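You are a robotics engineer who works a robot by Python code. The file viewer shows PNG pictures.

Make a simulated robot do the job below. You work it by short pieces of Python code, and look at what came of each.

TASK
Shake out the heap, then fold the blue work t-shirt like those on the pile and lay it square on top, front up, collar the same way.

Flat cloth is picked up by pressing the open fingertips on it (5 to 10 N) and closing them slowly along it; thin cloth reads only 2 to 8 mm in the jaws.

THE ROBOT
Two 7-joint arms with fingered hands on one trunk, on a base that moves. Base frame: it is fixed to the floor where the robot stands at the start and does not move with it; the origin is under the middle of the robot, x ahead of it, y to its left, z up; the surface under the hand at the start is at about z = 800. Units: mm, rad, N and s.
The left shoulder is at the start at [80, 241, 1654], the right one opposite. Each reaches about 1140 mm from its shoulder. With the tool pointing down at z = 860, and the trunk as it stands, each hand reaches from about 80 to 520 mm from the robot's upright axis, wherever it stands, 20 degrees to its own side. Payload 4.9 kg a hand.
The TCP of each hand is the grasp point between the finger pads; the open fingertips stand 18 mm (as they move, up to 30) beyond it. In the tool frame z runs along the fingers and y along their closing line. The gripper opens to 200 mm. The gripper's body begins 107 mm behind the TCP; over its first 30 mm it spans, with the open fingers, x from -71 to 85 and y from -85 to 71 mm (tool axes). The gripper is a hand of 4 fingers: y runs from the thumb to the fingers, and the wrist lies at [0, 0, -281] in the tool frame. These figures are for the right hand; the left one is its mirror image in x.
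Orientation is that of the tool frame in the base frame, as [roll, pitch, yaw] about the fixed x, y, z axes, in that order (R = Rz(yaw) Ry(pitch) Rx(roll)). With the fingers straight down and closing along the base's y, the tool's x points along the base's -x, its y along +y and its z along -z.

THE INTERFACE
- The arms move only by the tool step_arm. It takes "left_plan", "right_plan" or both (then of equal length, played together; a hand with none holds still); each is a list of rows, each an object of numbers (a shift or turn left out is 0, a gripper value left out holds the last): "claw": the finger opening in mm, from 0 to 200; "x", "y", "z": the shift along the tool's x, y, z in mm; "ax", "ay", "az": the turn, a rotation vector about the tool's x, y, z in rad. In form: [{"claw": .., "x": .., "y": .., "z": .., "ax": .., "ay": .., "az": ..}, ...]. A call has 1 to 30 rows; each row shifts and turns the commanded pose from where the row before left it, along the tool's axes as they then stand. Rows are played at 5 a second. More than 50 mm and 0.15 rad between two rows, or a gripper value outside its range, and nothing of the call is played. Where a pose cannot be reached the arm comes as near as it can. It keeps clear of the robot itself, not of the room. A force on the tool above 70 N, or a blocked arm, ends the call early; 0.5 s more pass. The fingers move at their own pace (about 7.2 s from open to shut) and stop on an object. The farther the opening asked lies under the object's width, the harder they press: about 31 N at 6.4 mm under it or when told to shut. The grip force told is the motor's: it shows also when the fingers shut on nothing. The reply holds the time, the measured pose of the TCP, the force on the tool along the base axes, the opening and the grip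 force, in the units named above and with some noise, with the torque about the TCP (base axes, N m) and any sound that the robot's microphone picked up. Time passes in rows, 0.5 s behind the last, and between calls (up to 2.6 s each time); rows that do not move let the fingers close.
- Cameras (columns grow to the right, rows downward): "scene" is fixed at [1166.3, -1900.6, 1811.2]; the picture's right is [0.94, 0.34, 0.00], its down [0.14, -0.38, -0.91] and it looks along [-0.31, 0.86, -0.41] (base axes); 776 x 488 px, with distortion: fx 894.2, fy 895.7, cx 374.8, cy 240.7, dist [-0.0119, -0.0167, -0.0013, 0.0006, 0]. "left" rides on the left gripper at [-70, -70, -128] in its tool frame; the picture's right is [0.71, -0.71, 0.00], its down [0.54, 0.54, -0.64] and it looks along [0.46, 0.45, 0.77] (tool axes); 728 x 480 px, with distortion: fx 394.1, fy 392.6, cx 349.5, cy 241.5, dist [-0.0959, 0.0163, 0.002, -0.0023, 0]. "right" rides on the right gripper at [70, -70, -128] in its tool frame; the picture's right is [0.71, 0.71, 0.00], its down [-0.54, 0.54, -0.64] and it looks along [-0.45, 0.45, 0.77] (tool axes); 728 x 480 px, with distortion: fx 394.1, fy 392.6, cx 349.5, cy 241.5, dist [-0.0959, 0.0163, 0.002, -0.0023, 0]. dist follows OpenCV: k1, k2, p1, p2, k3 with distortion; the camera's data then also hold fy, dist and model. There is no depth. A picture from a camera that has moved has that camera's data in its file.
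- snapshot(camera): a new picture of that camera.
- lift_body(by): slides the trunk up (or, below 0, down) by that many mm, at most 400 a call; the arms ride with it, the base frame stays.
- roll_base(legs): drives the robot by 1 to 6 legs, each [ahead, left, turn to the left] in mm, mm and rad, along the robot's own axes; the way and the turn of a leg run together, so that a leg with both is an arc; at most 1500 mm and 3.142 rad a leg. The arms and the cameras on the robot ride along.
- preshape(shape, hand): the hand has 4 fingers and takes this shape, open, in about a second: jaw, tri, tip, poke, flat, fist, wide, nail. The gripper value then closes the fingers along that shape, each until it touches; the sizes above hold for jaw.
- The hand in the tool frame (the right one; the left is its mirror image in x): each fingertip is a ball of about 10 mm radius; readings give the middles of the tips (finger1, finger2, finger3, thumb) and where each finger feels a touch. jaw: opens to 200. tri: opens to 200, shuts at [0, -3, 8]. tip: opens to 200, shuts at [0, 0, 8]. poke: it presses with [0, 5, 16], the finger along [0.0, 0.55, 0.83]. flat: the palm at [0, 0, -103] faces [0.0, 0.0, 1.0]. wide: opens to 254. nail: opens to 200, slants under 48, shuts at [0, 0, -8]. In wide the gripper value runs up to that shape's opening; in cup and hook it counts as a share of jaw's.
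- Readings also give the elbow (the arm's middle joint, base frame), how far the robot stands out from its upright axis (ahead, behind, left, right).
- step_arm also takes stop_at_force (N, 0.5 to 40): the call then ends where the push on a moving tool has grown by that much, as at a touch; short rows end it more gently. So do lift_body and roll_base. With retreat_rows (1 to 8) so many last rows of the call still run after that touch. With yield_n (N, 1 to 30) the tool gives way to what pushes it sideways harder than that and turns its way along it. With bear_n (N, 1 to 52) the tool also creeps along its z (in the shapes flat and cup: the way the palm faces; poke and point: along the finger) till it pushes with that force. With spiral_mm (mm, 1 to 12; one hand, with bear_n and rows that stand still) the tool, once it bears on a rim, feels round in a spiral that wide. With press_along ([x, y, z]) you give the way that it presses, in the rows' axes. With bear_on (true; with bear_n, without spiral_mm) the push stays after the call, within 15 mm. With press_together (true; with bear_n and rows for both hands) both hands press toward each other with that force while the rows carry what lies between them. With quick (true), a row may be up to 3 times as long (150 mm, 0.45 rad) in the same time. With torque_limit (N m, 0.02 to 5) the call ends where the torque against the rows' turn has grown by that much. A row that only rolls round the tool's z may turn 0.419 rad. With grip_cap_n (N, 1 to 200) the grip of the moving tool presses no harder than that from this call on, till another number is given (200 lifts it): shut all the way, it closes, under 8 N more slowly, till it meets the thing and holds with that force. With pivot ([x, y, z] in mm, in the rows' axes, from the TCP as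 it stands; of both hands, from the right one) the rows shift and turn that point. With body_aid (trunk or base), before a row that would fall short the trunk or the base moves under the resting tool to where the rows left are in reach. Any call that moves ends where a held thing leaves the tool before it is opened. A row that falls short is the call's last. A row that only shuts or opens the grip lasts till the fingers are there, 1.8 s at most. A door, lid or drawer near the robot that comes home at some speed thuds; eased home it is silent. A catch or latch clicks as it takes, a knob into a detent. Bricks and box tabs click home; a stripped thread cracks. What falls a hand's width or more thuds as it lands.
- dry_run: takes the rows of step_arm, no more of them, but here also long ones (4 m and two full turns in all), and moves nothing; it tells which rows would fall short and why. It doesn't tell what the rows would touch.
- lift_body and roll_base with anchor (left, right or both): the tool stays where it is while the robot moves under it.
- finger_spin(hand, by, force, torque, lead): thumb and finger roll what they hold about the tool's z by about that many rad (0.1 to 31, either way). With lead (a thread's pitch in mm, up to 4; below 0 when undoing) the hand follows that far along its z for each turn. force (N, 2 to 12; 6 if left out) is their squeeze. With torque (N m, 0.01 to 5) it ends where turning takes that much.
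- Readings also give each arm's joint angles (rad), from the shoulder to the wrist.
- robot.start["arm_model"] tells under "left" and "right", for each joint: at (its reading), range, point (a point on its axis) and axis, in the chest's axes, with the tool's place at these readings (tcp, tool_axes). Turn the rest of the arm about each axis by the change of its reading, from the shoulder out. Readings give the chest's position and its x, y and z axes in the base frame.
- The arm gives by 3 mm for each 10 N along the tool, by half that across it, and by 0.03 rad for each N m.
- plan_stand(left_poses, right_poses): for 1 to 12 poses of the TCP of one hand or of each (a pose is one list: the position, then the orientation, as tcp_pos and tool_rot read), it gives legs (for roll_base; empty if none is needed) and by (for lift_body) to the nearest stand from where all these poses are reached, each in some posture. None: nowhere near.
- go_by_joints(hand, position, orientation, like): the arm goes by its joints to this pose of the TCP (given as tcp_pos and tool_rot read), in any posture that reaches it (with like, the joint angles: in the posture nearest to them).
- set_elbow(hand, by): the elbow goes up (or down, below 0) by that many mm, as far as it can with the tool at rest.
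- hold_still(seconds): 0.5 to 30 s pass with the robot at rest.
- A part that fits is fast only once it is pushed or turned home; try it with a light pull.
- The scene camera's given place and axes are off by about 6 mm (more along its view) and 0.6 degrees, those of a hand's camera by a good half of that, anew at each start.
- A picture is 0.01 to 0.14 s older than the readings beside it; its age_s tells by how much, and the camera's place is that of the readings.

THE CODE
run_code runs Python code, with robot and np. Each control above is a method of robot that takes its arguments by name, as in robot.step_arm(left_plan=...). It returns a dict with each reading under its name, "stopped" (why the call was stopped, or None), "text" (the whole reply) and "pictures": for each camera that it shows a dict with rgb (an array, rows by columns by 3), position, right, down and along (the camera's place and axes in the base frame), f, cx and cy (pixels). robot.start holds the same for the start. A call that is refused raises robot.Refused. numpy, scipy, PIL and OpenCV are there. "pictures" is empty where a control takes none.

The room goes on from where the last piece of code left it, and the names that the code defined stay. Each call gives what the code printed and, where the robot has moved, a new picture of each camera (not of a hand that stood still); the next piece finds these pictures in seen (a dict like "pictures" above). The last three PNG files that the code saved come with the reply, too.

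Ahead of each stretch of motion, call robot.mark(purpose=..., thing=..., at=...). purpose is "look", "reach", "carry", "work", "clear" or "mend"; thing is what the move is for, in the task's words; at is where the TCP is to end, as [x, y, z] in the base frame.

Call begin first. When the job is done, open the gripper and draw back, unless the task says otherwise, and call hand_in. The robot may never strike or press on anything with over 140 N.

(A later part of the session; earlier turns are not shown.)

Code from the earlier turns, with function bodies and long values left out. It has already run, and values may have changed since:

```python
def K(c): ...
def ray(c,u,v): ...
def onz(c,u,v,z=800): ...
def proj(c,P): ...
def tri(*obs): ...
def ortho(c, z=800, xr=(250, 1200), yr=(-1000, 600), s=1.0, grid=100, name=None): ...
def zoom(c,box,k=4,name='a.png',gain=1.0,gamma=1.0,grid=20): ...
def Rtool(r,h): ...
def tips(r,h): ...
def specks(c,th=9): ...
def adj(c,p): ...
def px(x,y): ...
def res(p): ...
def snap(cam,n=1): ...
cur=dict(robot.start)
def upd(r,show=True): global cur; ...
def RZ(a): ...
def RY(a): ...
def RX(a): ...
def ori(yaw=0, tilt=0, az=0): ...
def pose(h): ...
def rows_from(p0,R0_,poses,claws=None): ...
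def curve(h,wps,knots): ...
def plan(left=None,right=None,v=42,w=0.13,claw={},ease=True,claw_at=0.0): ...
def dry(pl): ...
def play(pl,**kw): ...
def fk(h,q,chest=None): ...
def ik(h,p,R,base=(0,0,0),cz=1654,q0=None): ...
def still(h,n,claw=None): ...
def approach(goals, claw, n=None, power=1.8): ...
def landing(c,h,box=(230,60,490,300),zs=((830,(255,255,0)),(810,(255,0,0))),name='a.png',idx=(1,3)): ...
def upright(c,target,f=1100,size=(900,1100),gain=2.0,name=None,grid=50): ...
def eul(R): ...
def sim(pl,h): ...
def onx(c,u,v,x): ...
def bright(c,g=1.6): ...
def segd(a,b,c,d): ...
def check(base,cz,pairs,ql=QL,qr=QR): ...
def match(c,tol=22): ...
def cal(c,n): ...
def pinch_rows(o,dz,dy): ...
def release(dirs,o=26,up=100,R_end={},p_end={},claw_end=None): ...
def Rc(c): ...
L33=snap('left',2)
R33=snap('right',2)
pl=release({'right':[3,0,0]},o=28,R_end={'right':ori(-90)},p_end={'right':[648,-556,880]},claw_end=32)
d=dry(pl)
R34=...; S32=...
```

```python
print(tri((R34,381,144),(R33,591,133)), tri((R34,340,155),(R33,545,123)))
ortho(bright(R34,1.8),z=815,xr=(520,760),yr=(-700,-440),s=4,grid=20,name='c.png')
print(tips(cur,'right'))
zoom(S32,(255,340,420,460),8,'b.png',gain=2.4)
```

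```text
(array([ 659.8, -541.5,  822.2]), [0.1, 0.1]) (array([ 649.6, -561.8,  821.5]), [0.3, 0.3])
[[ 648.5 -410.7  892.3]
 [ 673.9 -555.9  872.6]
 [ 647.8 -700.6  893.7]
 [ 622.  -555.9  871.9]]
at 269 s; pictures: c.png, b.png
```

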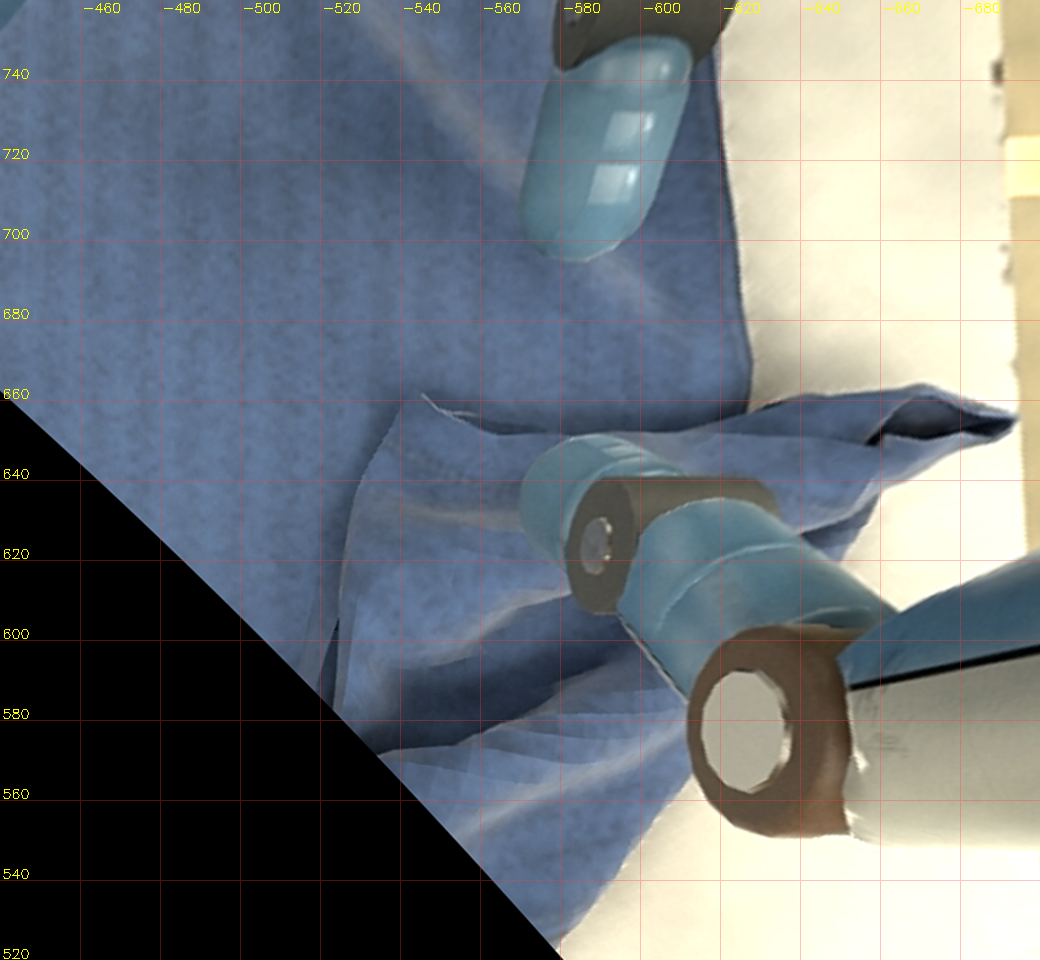

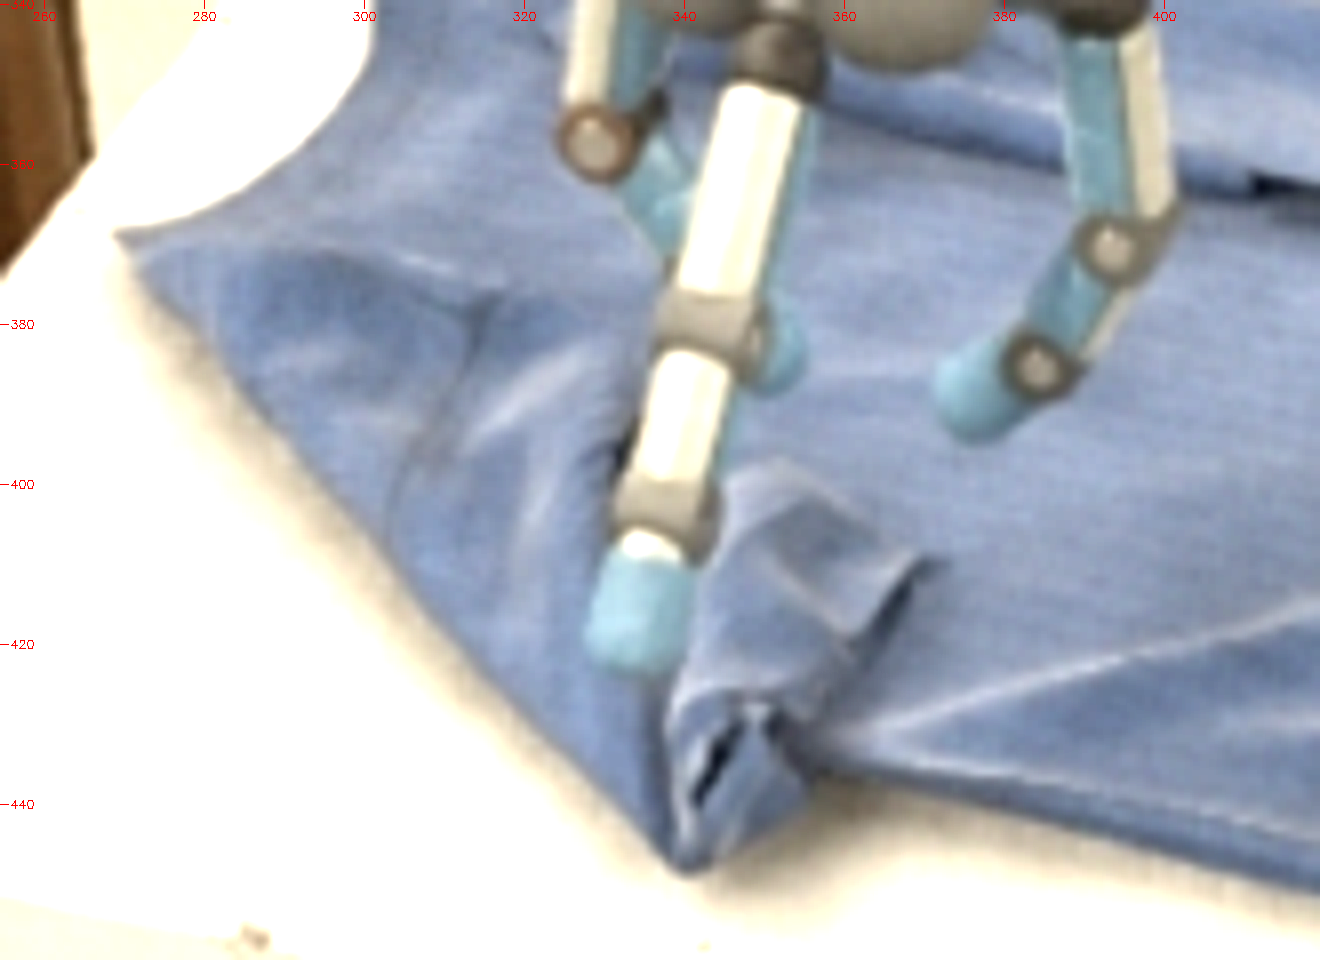

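```python
p,R=pose('right'); R=ori(-90)
r=play({'right_plan':rows_from(p,pose('right')[1],[([644,-555,872],R),([640,-554,858],R),([638,-553,846],R),([638,-553,838],R)],[40]*4)})
r=upd(robot.step_arm(right_plan=pinch_rows(40,12,13),bear_n=4))
if not r['stopped']:
    r=play(plan(right=[([647,-555,845],None),([628,-565,895],ori(-85))],v=18))
S33=snap('scene',3); zoom(S33,(255,310,450,470),6,'b.png',gain=2.4)
```

```text
t 269.8 stopped: None base [146.0, -283.0, -0.566] chest z 1320.7
  left [1036.7, -608.7, 831.3] [3.006, 0.0, 0.0] F [1.0, -2.4, -0.8] open 11.0 grip 31.3 q [0.3, 1.29, -1.492, 0.616, 1.429, -1.276, -0.696]
  right [638.7, -553.5, 837.6] [3.138, -0.004, 1.571] F [0.3, 0.9, 1.0] open 39.0 grip 0.0 q [0.417, 1.171, -1.7, 1.85, 1.145, -1.557, 0.89]
t 273.1 stopped: None base [146.0, -283.0, -0.566] chest z 1320.7
  left [1036.6, -608.6, 831.4] [3.006, 0.0, 0.0] F [1.0, -2.4, -0.8] open 11.0 grip 30.8 q [0.3, 1.288, -1.492, 0.616, 1.429, -1.276, -0.696]
  right [652.2, -553.1, 823.2] [3.138, -0.004, 1.571] F [-1.3, -0.4, 1.1] open 9.5 grip 31.0 q [0.393, 1.155, -1.7, 1.792, 1.131, -1.538, 0.862]
t 275.5 stopped: None base [146.0, -283.0, -0.566] chest z 1321.5
  left [1036.6, -608.8, 831.4] [3.006, 0.0, 0.0] F [1.6, -1.9, -0.3] open 11.0 grip 31.3 q [0.3, 1.288, -1.492, 0.614, 1.429, -1.276, -0.698]
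  right [627.4, -564.1, 894.8] [-3.138, 0.0, 1.66] F [2.4, 0.1, -0.8] open 9.5 grip 31.1 q [0.443, 1.234, -1.642, 1.929, 1.227, -1.627, 0.827]
at 276 s; pictures: scene, right, b.png
```

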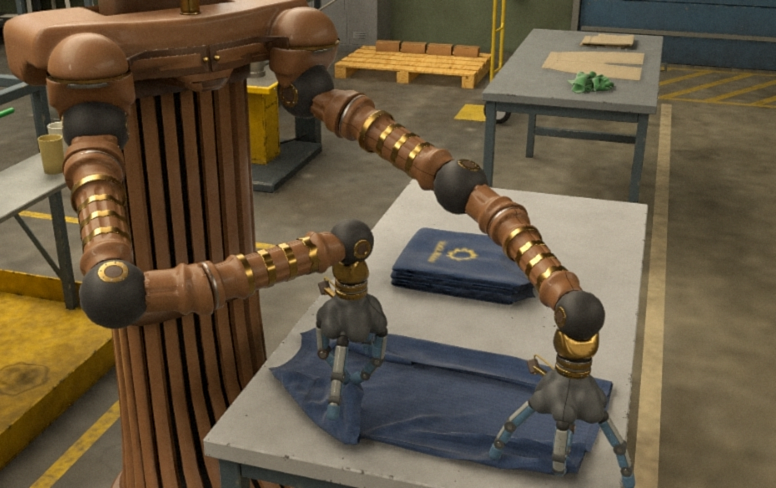

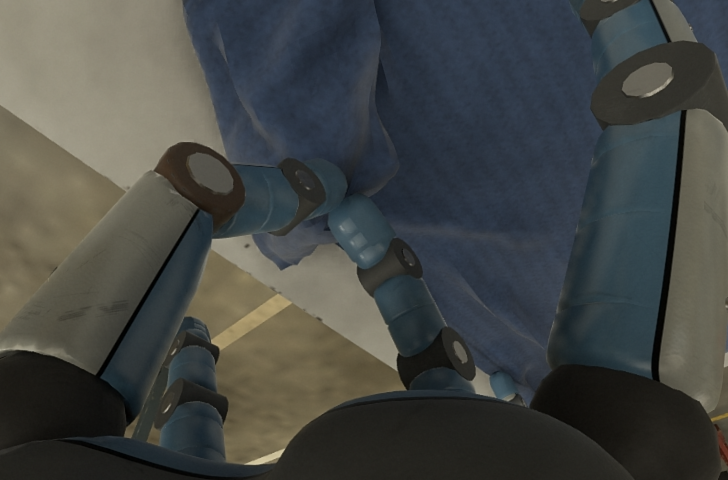

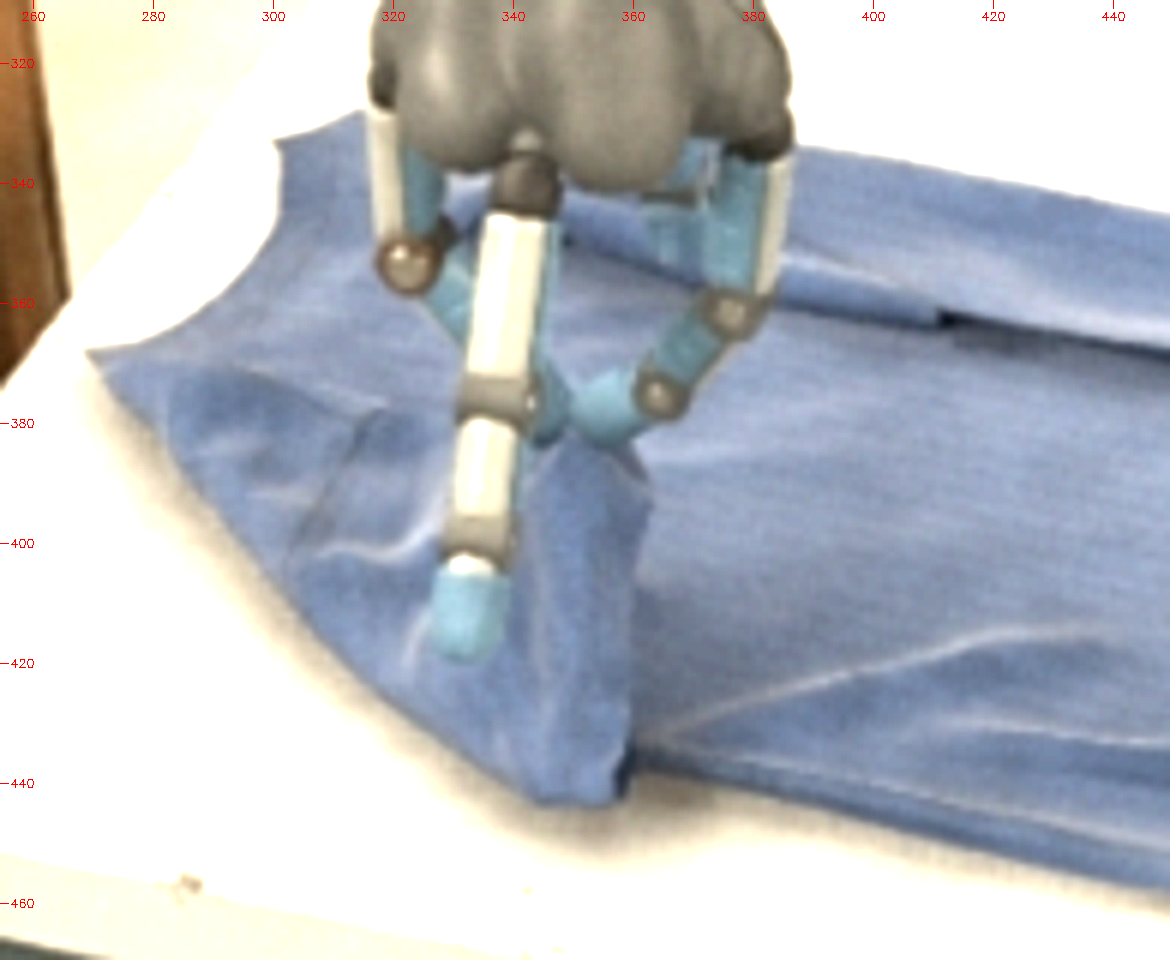

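```python
robot.mark(purpose='work',thing='blue work t-shirt (fold the right side and sleeve in)',at=[540,-350,845])
pl=plan(left=[([1036,-605,842],None),([1036,-598,856],ori(-180,4,-90))],right=[([584,-598,940],ori(-65)),([544,-640,962],ori(-45,6,45))],v=18); d=dry(pl)
if 'every row is in reach' in d['text']:
    r=play(pl)
    S33=snap('scene',3); zoom(S33,(230,275,620,488),3.8,'b.png',gain=2.2)
    R35=snap('right',2); ortho(bright(R35,1.8),z=808,xr=(380,800),yr=(-720,-300),s=2.4,grid=50,name='c.png')
```

```text
10 rows: every row is in reach
left fingertips at the last pose, as now bent (base frame): [[919.0, -598.0, 850.0], [1035.0, -605.0, 854.0], [1150.0, -598.0, 850.0], [1035.0, -587.0, 849.0]]
right fingertips at the last pose, as now bent (base frame): [[463.0, -559.0, 955.0], [548.0, -636.0, 959.0], [631.0, -727.0, 958.0], [537.0, -648.0, 953.0]]
t 278.9 stopped: None base [146.0, -283.0, -0.566] chest z 1320.3
  left [1034.5, -596.3, 856.2] [3.068, 0.002, 0.0] F [0.9, -2.1, -1.1] open 11.0 grip 31.3 q [0.318, 1.321, -1.503, 0.667, 1.407, -1.354, -0.653]
  right [543.6, -640.2, 960.8] [3.033, 0.0, 2.353] F [0.9, 1.9, -1.0] open 9.5 grip 30.9 q [0.782, 1.332, -1.63, 2.217, 1.33, -1.559, 0.079]
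at 279 s; pictures: scene, right, left, b.png, c.png
```

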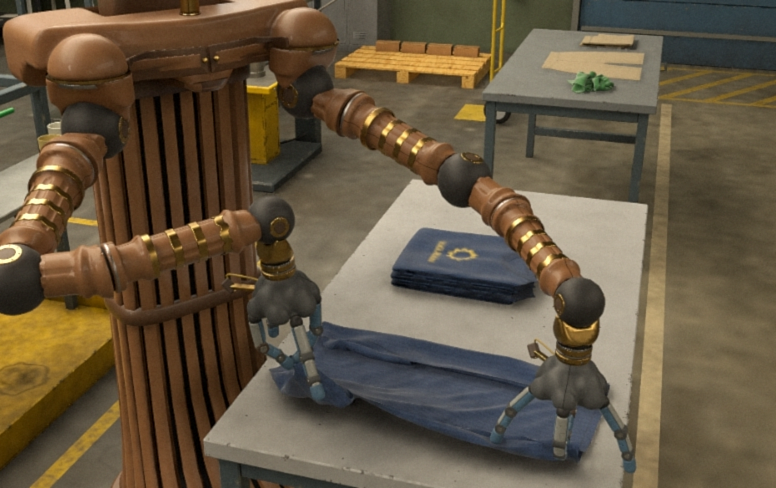

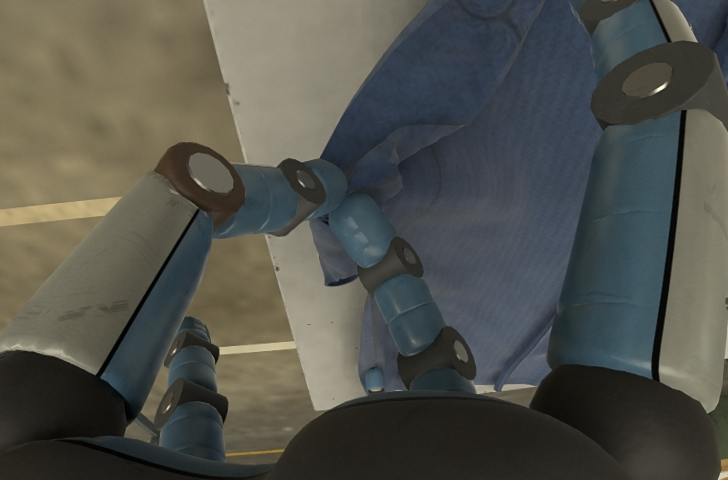

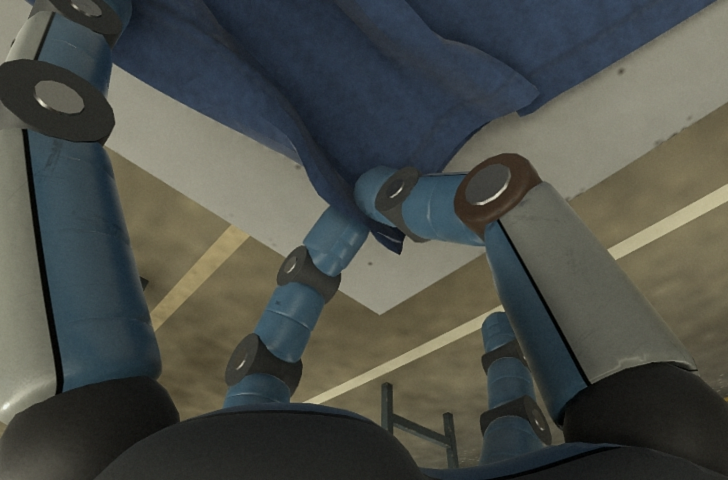

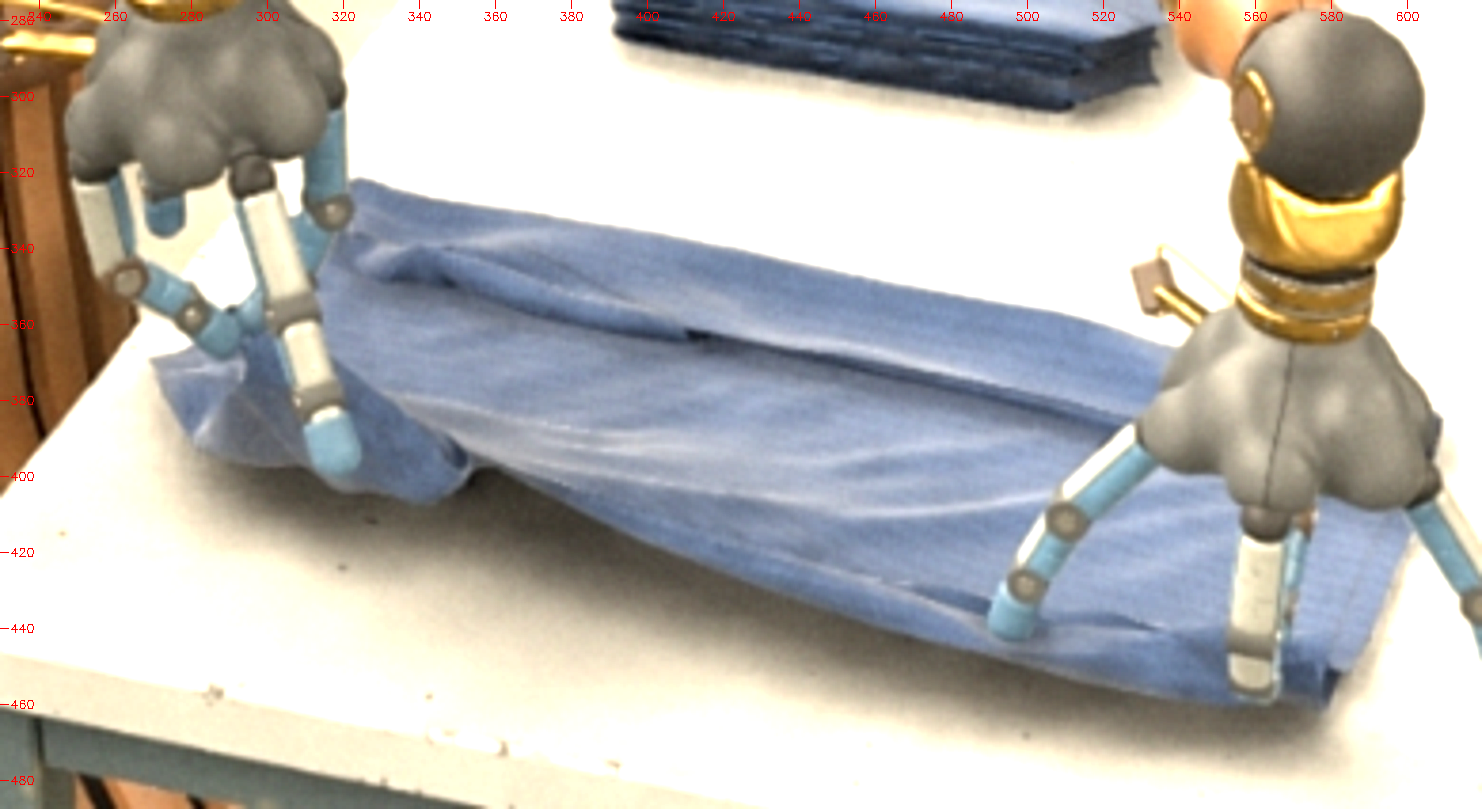

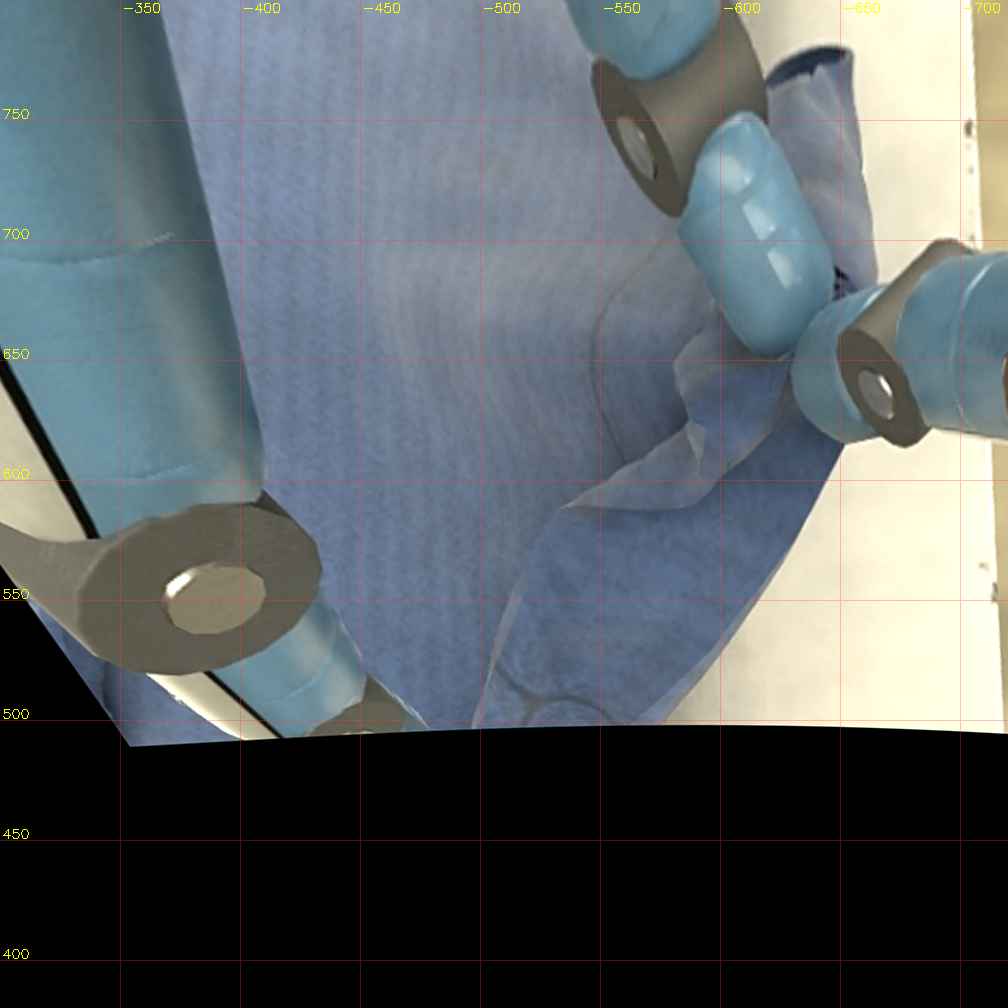

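```python
zoom(S33,(255,330,395,430),9.5,'b.png',gain=2.6,grid=10)
zoom(R35,(280,0,620,320),3.4,'c.png',gain=2.2)
```

```text
at 279 s; pictures: b.png, c.png
```

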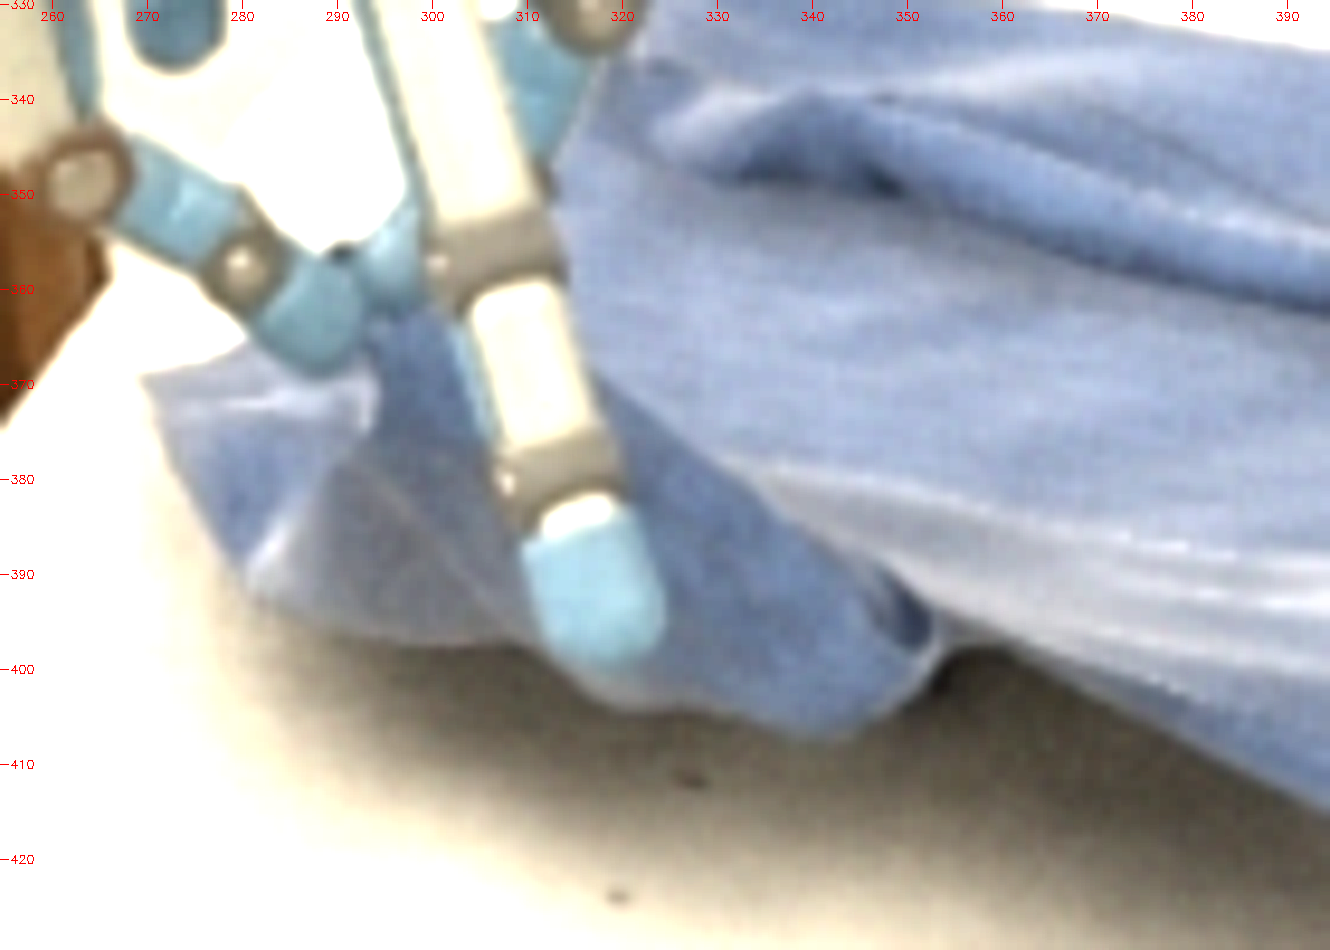

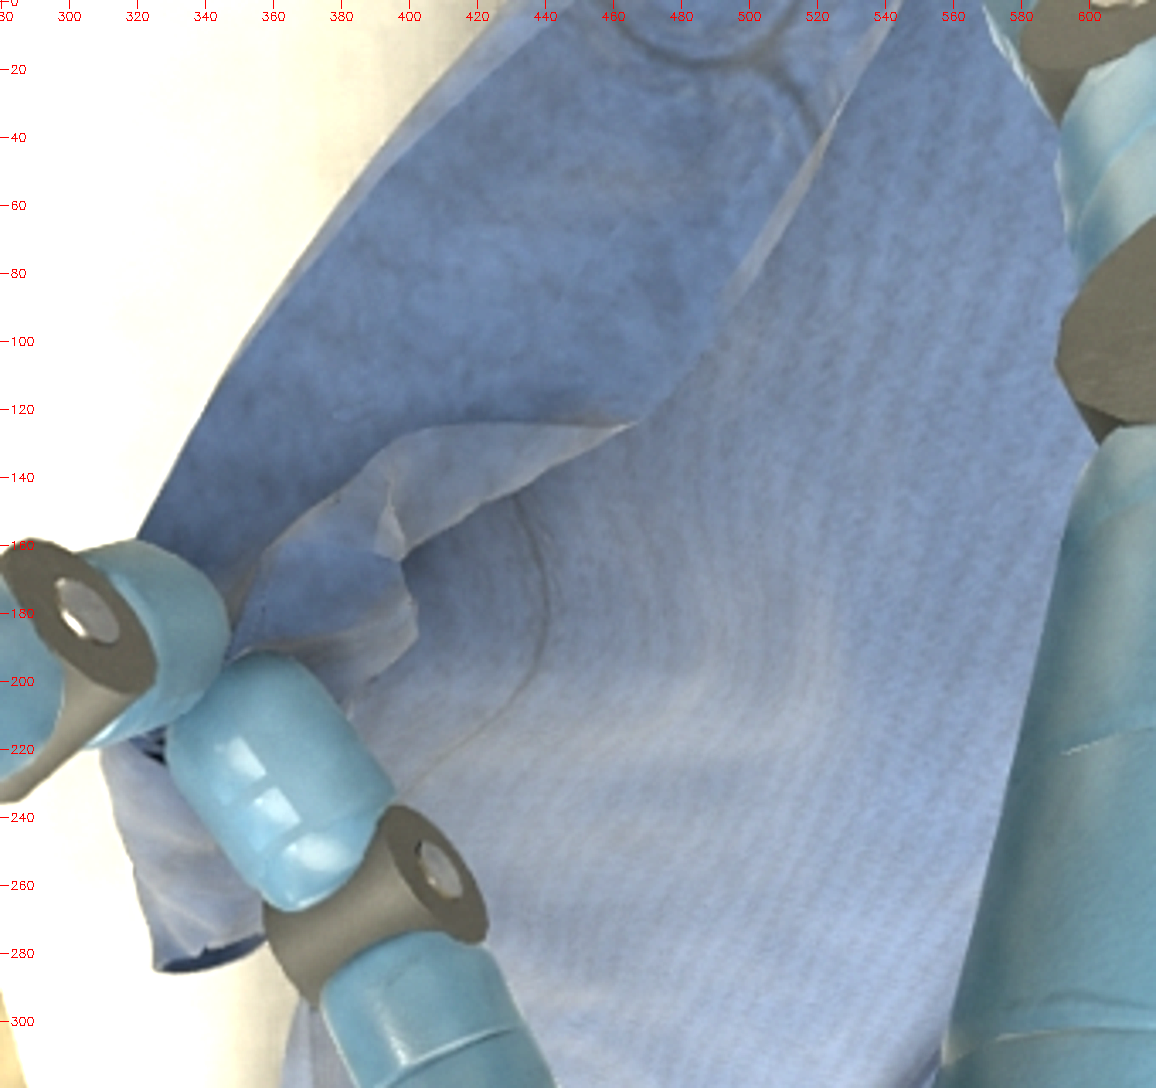

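```python
pl=plan(left=[([1036,-580,866],ori(-180,6,-90)),([1037,-558,873],ori(-180,10,-90)),([1038,-536,868],ori(-180,14,-90)),([1038,-520,852],ori(-180,18,-90))],
        right=[([558,-580,972],ori(-40,2,45)),([565,-505,980],ori(-35,5,-125)),([566,-440,950],ori(-30,12,-120)),([566,-398,895],ori(-27,17,-117))],v=20); d=dry(pl)
if 'every row is in reach' in d['text']:
    r=play(pl)
    S34=snap('scene',3); zoom(S34,(230,275,620,488),3.8,'b.png',gain=2.2)
    ortho(bright(S34,1.8),z=808,xr=(340,1140),yr=(-700,-160),s=1.4,grid=50,name='a.png')
    R36=snap('right',2); ortho(bright(R36,1.8),z=812,xr=(380,900),yr=(-620,-200),s=2.0,grid=50,name='c.png')
```

```text
16 rows: every row is in reach
left fingertips at the last pose, as now bent (base frame): [[922.0, -523.0, 846.0], [1038.0, -530.0, 852.0], [1153.0, -523.0, 847.0], [1038.0, -512.0, 843.0]]
right fingertips at the last pose, as now bent (base frame): [[462.0, -348.0, 889.0], [567.0, -394.0, 890.0], [675.0, -455.0, 891.0], [560.0, -409.0, 892.0]]
t 283.3 stopped: None base [146.0, -283.0, -0.566] chest z 1320.7
  left [1038.5, -520.5, 851.6] [2.829, 0.002, -0.002] F [1.5, -2.5, -0.1] open 11.0 grip 30.2 q [0.679, 1.223, -1.477, 1.073, 1.408, -1.229, -0.651]
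  right [565.9, -397.8, 894.4] [-2.847, 0.0, 2.67] F [-0.2, -1.3, -0.4] open 9.2 grip 31.1 q [-0.04, 1.4, -1.785, 1.88, 1.419, -1.705, 0.286]
at 284 s; pictures: scene, right, left, b.png, a.png, c.png
```

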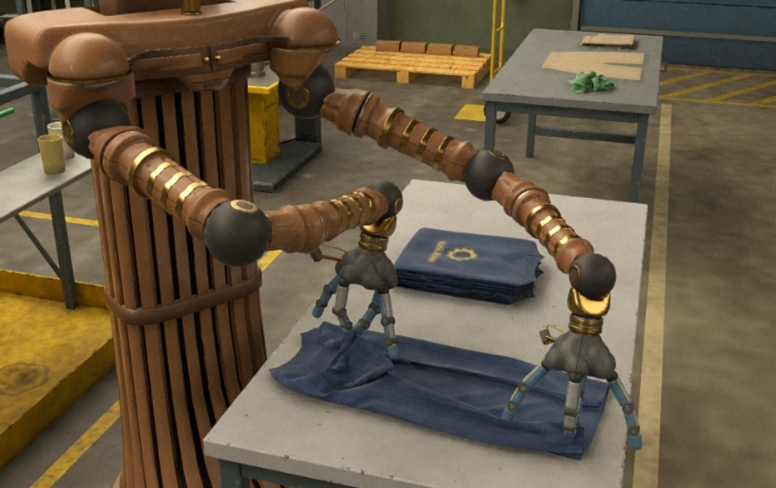

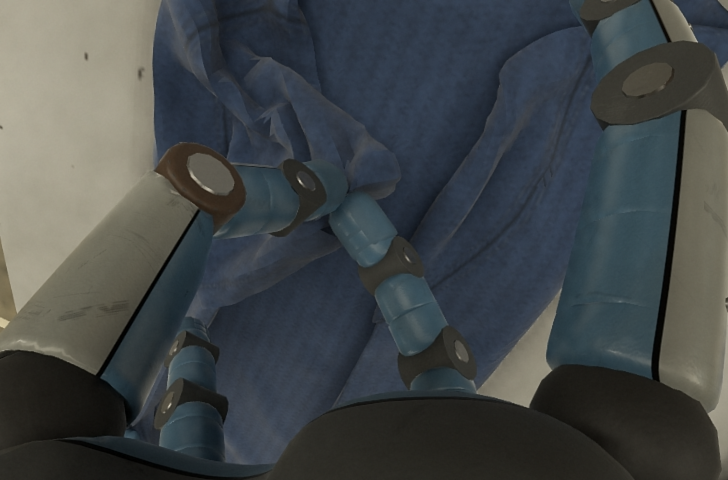

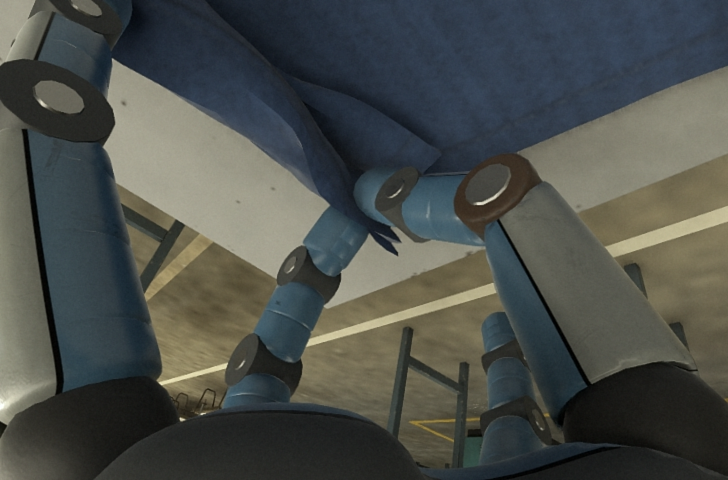

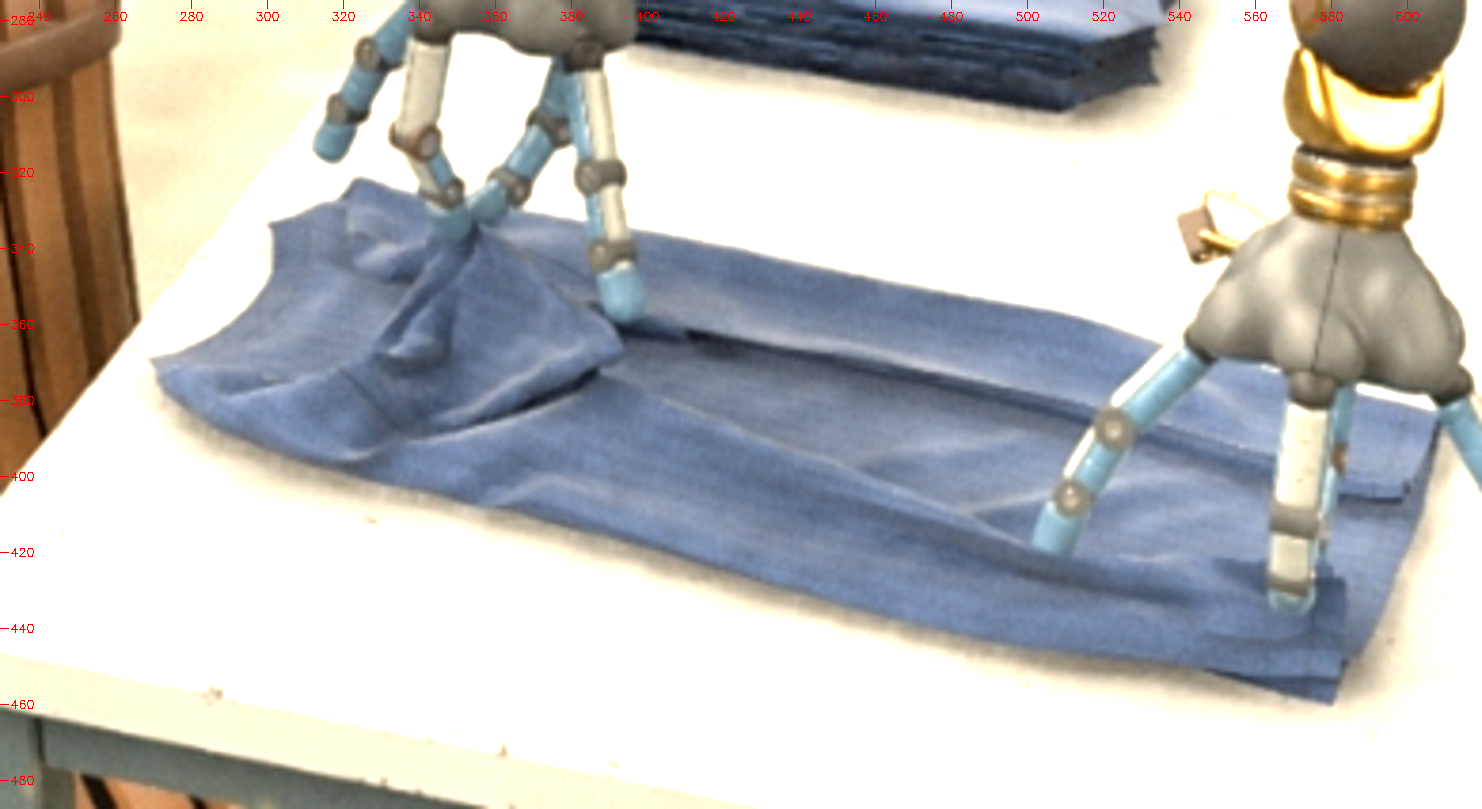

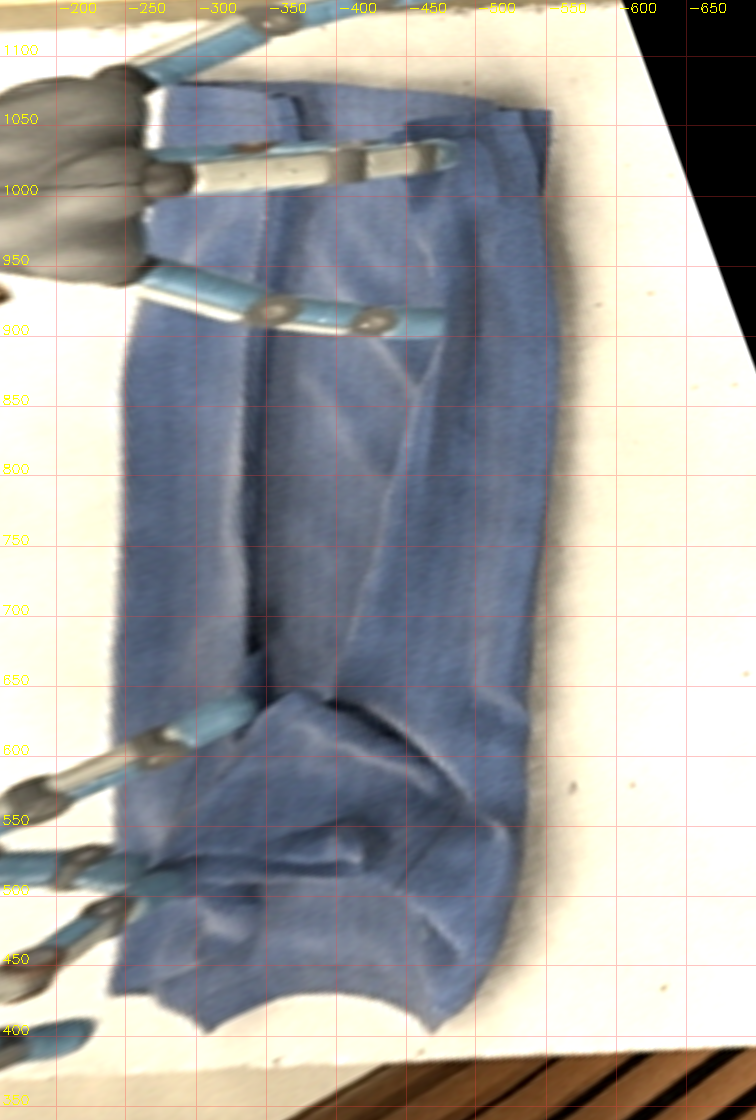

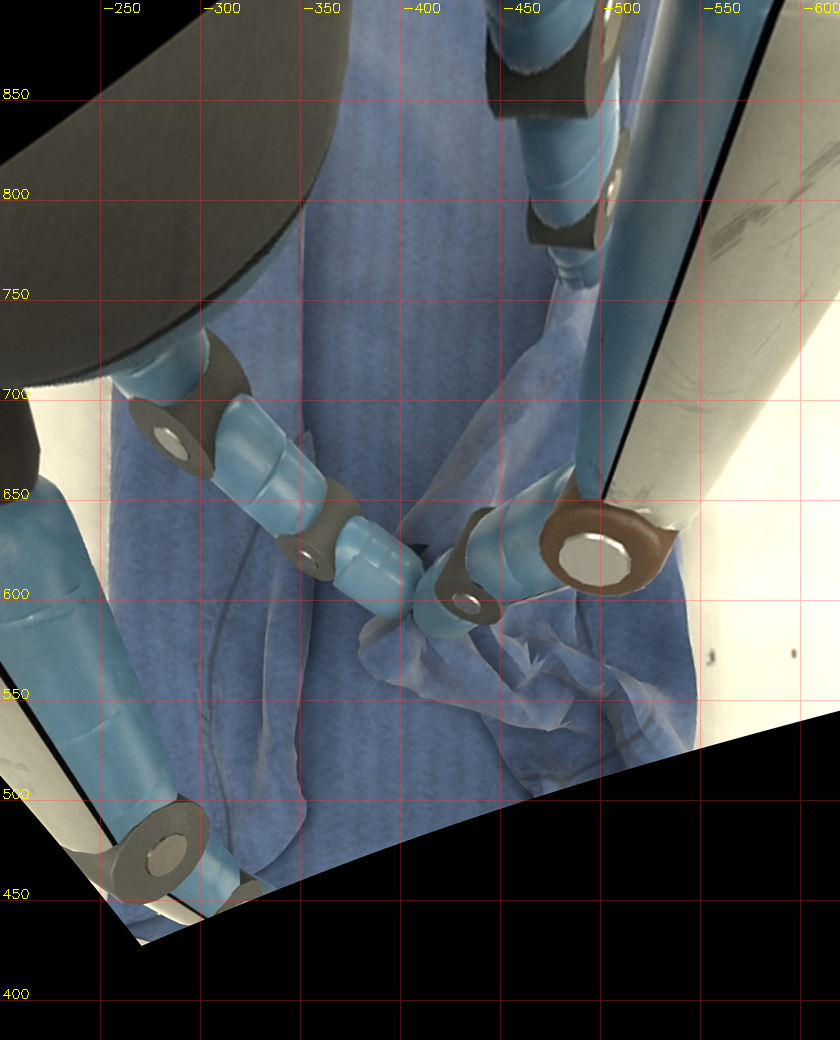

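```python
pl=plan(left=[([1040,-510,846],None),([1041,-502,836],ori(-180,22,-90))],right=[([562,-372,876],None),([556,-352,853],ori(-25,20,-115))],v=12); d=dry(pl)
r=play(pl)
S34=snap('scene',3); zoom(S34,(230,275,620,488),3.8,'b.png',gain=2.2)
ortho(bright(S34,1.8),z=808,xr=(340,1140),yr=(-700,-160),s=1.4,grid=50,name='a.png')
R36=snap('right',2); ortho(bright(R36,1.8),z=815,xr=(380,900),yr=(-620,-200),s=2.0,grid=50,name='c.png')
```

```text
7 rows: every row is in reach
left fingertips at the last pose, as now bent (base frame): [[925.0, -505.0, 830.0], [1041.0, -511.0, 837.0], [1156.0, -505.0, 831.0], [1041.0, -495.0, 827.0]]
right fingertips at the last pose, as now bent (base frame): [[450.0, -306.0, 848.0], [557.0, -348.0, 848.0], [667.0, -406.0, 850.0], [551.0, -363.0, 851.0]]
t 285.6 stopped: None base [146.0, -283.0, -0.566] chest z 1320.2
  left [1040.9, -502.8, 835.9] [2.754, -0.007, 0.002] F [0.6, -2.3, -0.8] open 11.0 grip 31.1 q [0.75, 1.171, -1.463, 1.117, 1.401, -1.175, -0.696]
  right [555.5, -352.2, 853.4] [-2.791, 0.002, 2.705] F [1.6, -0.6, -0.5] open 9.2 grip 31.3 q [-0.18, 1.351, -1.829, 1.778, 1.396, -1.707, 0.307]
at 288 s; pictures: scene, right, left, b.png, a.png, c.png
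```

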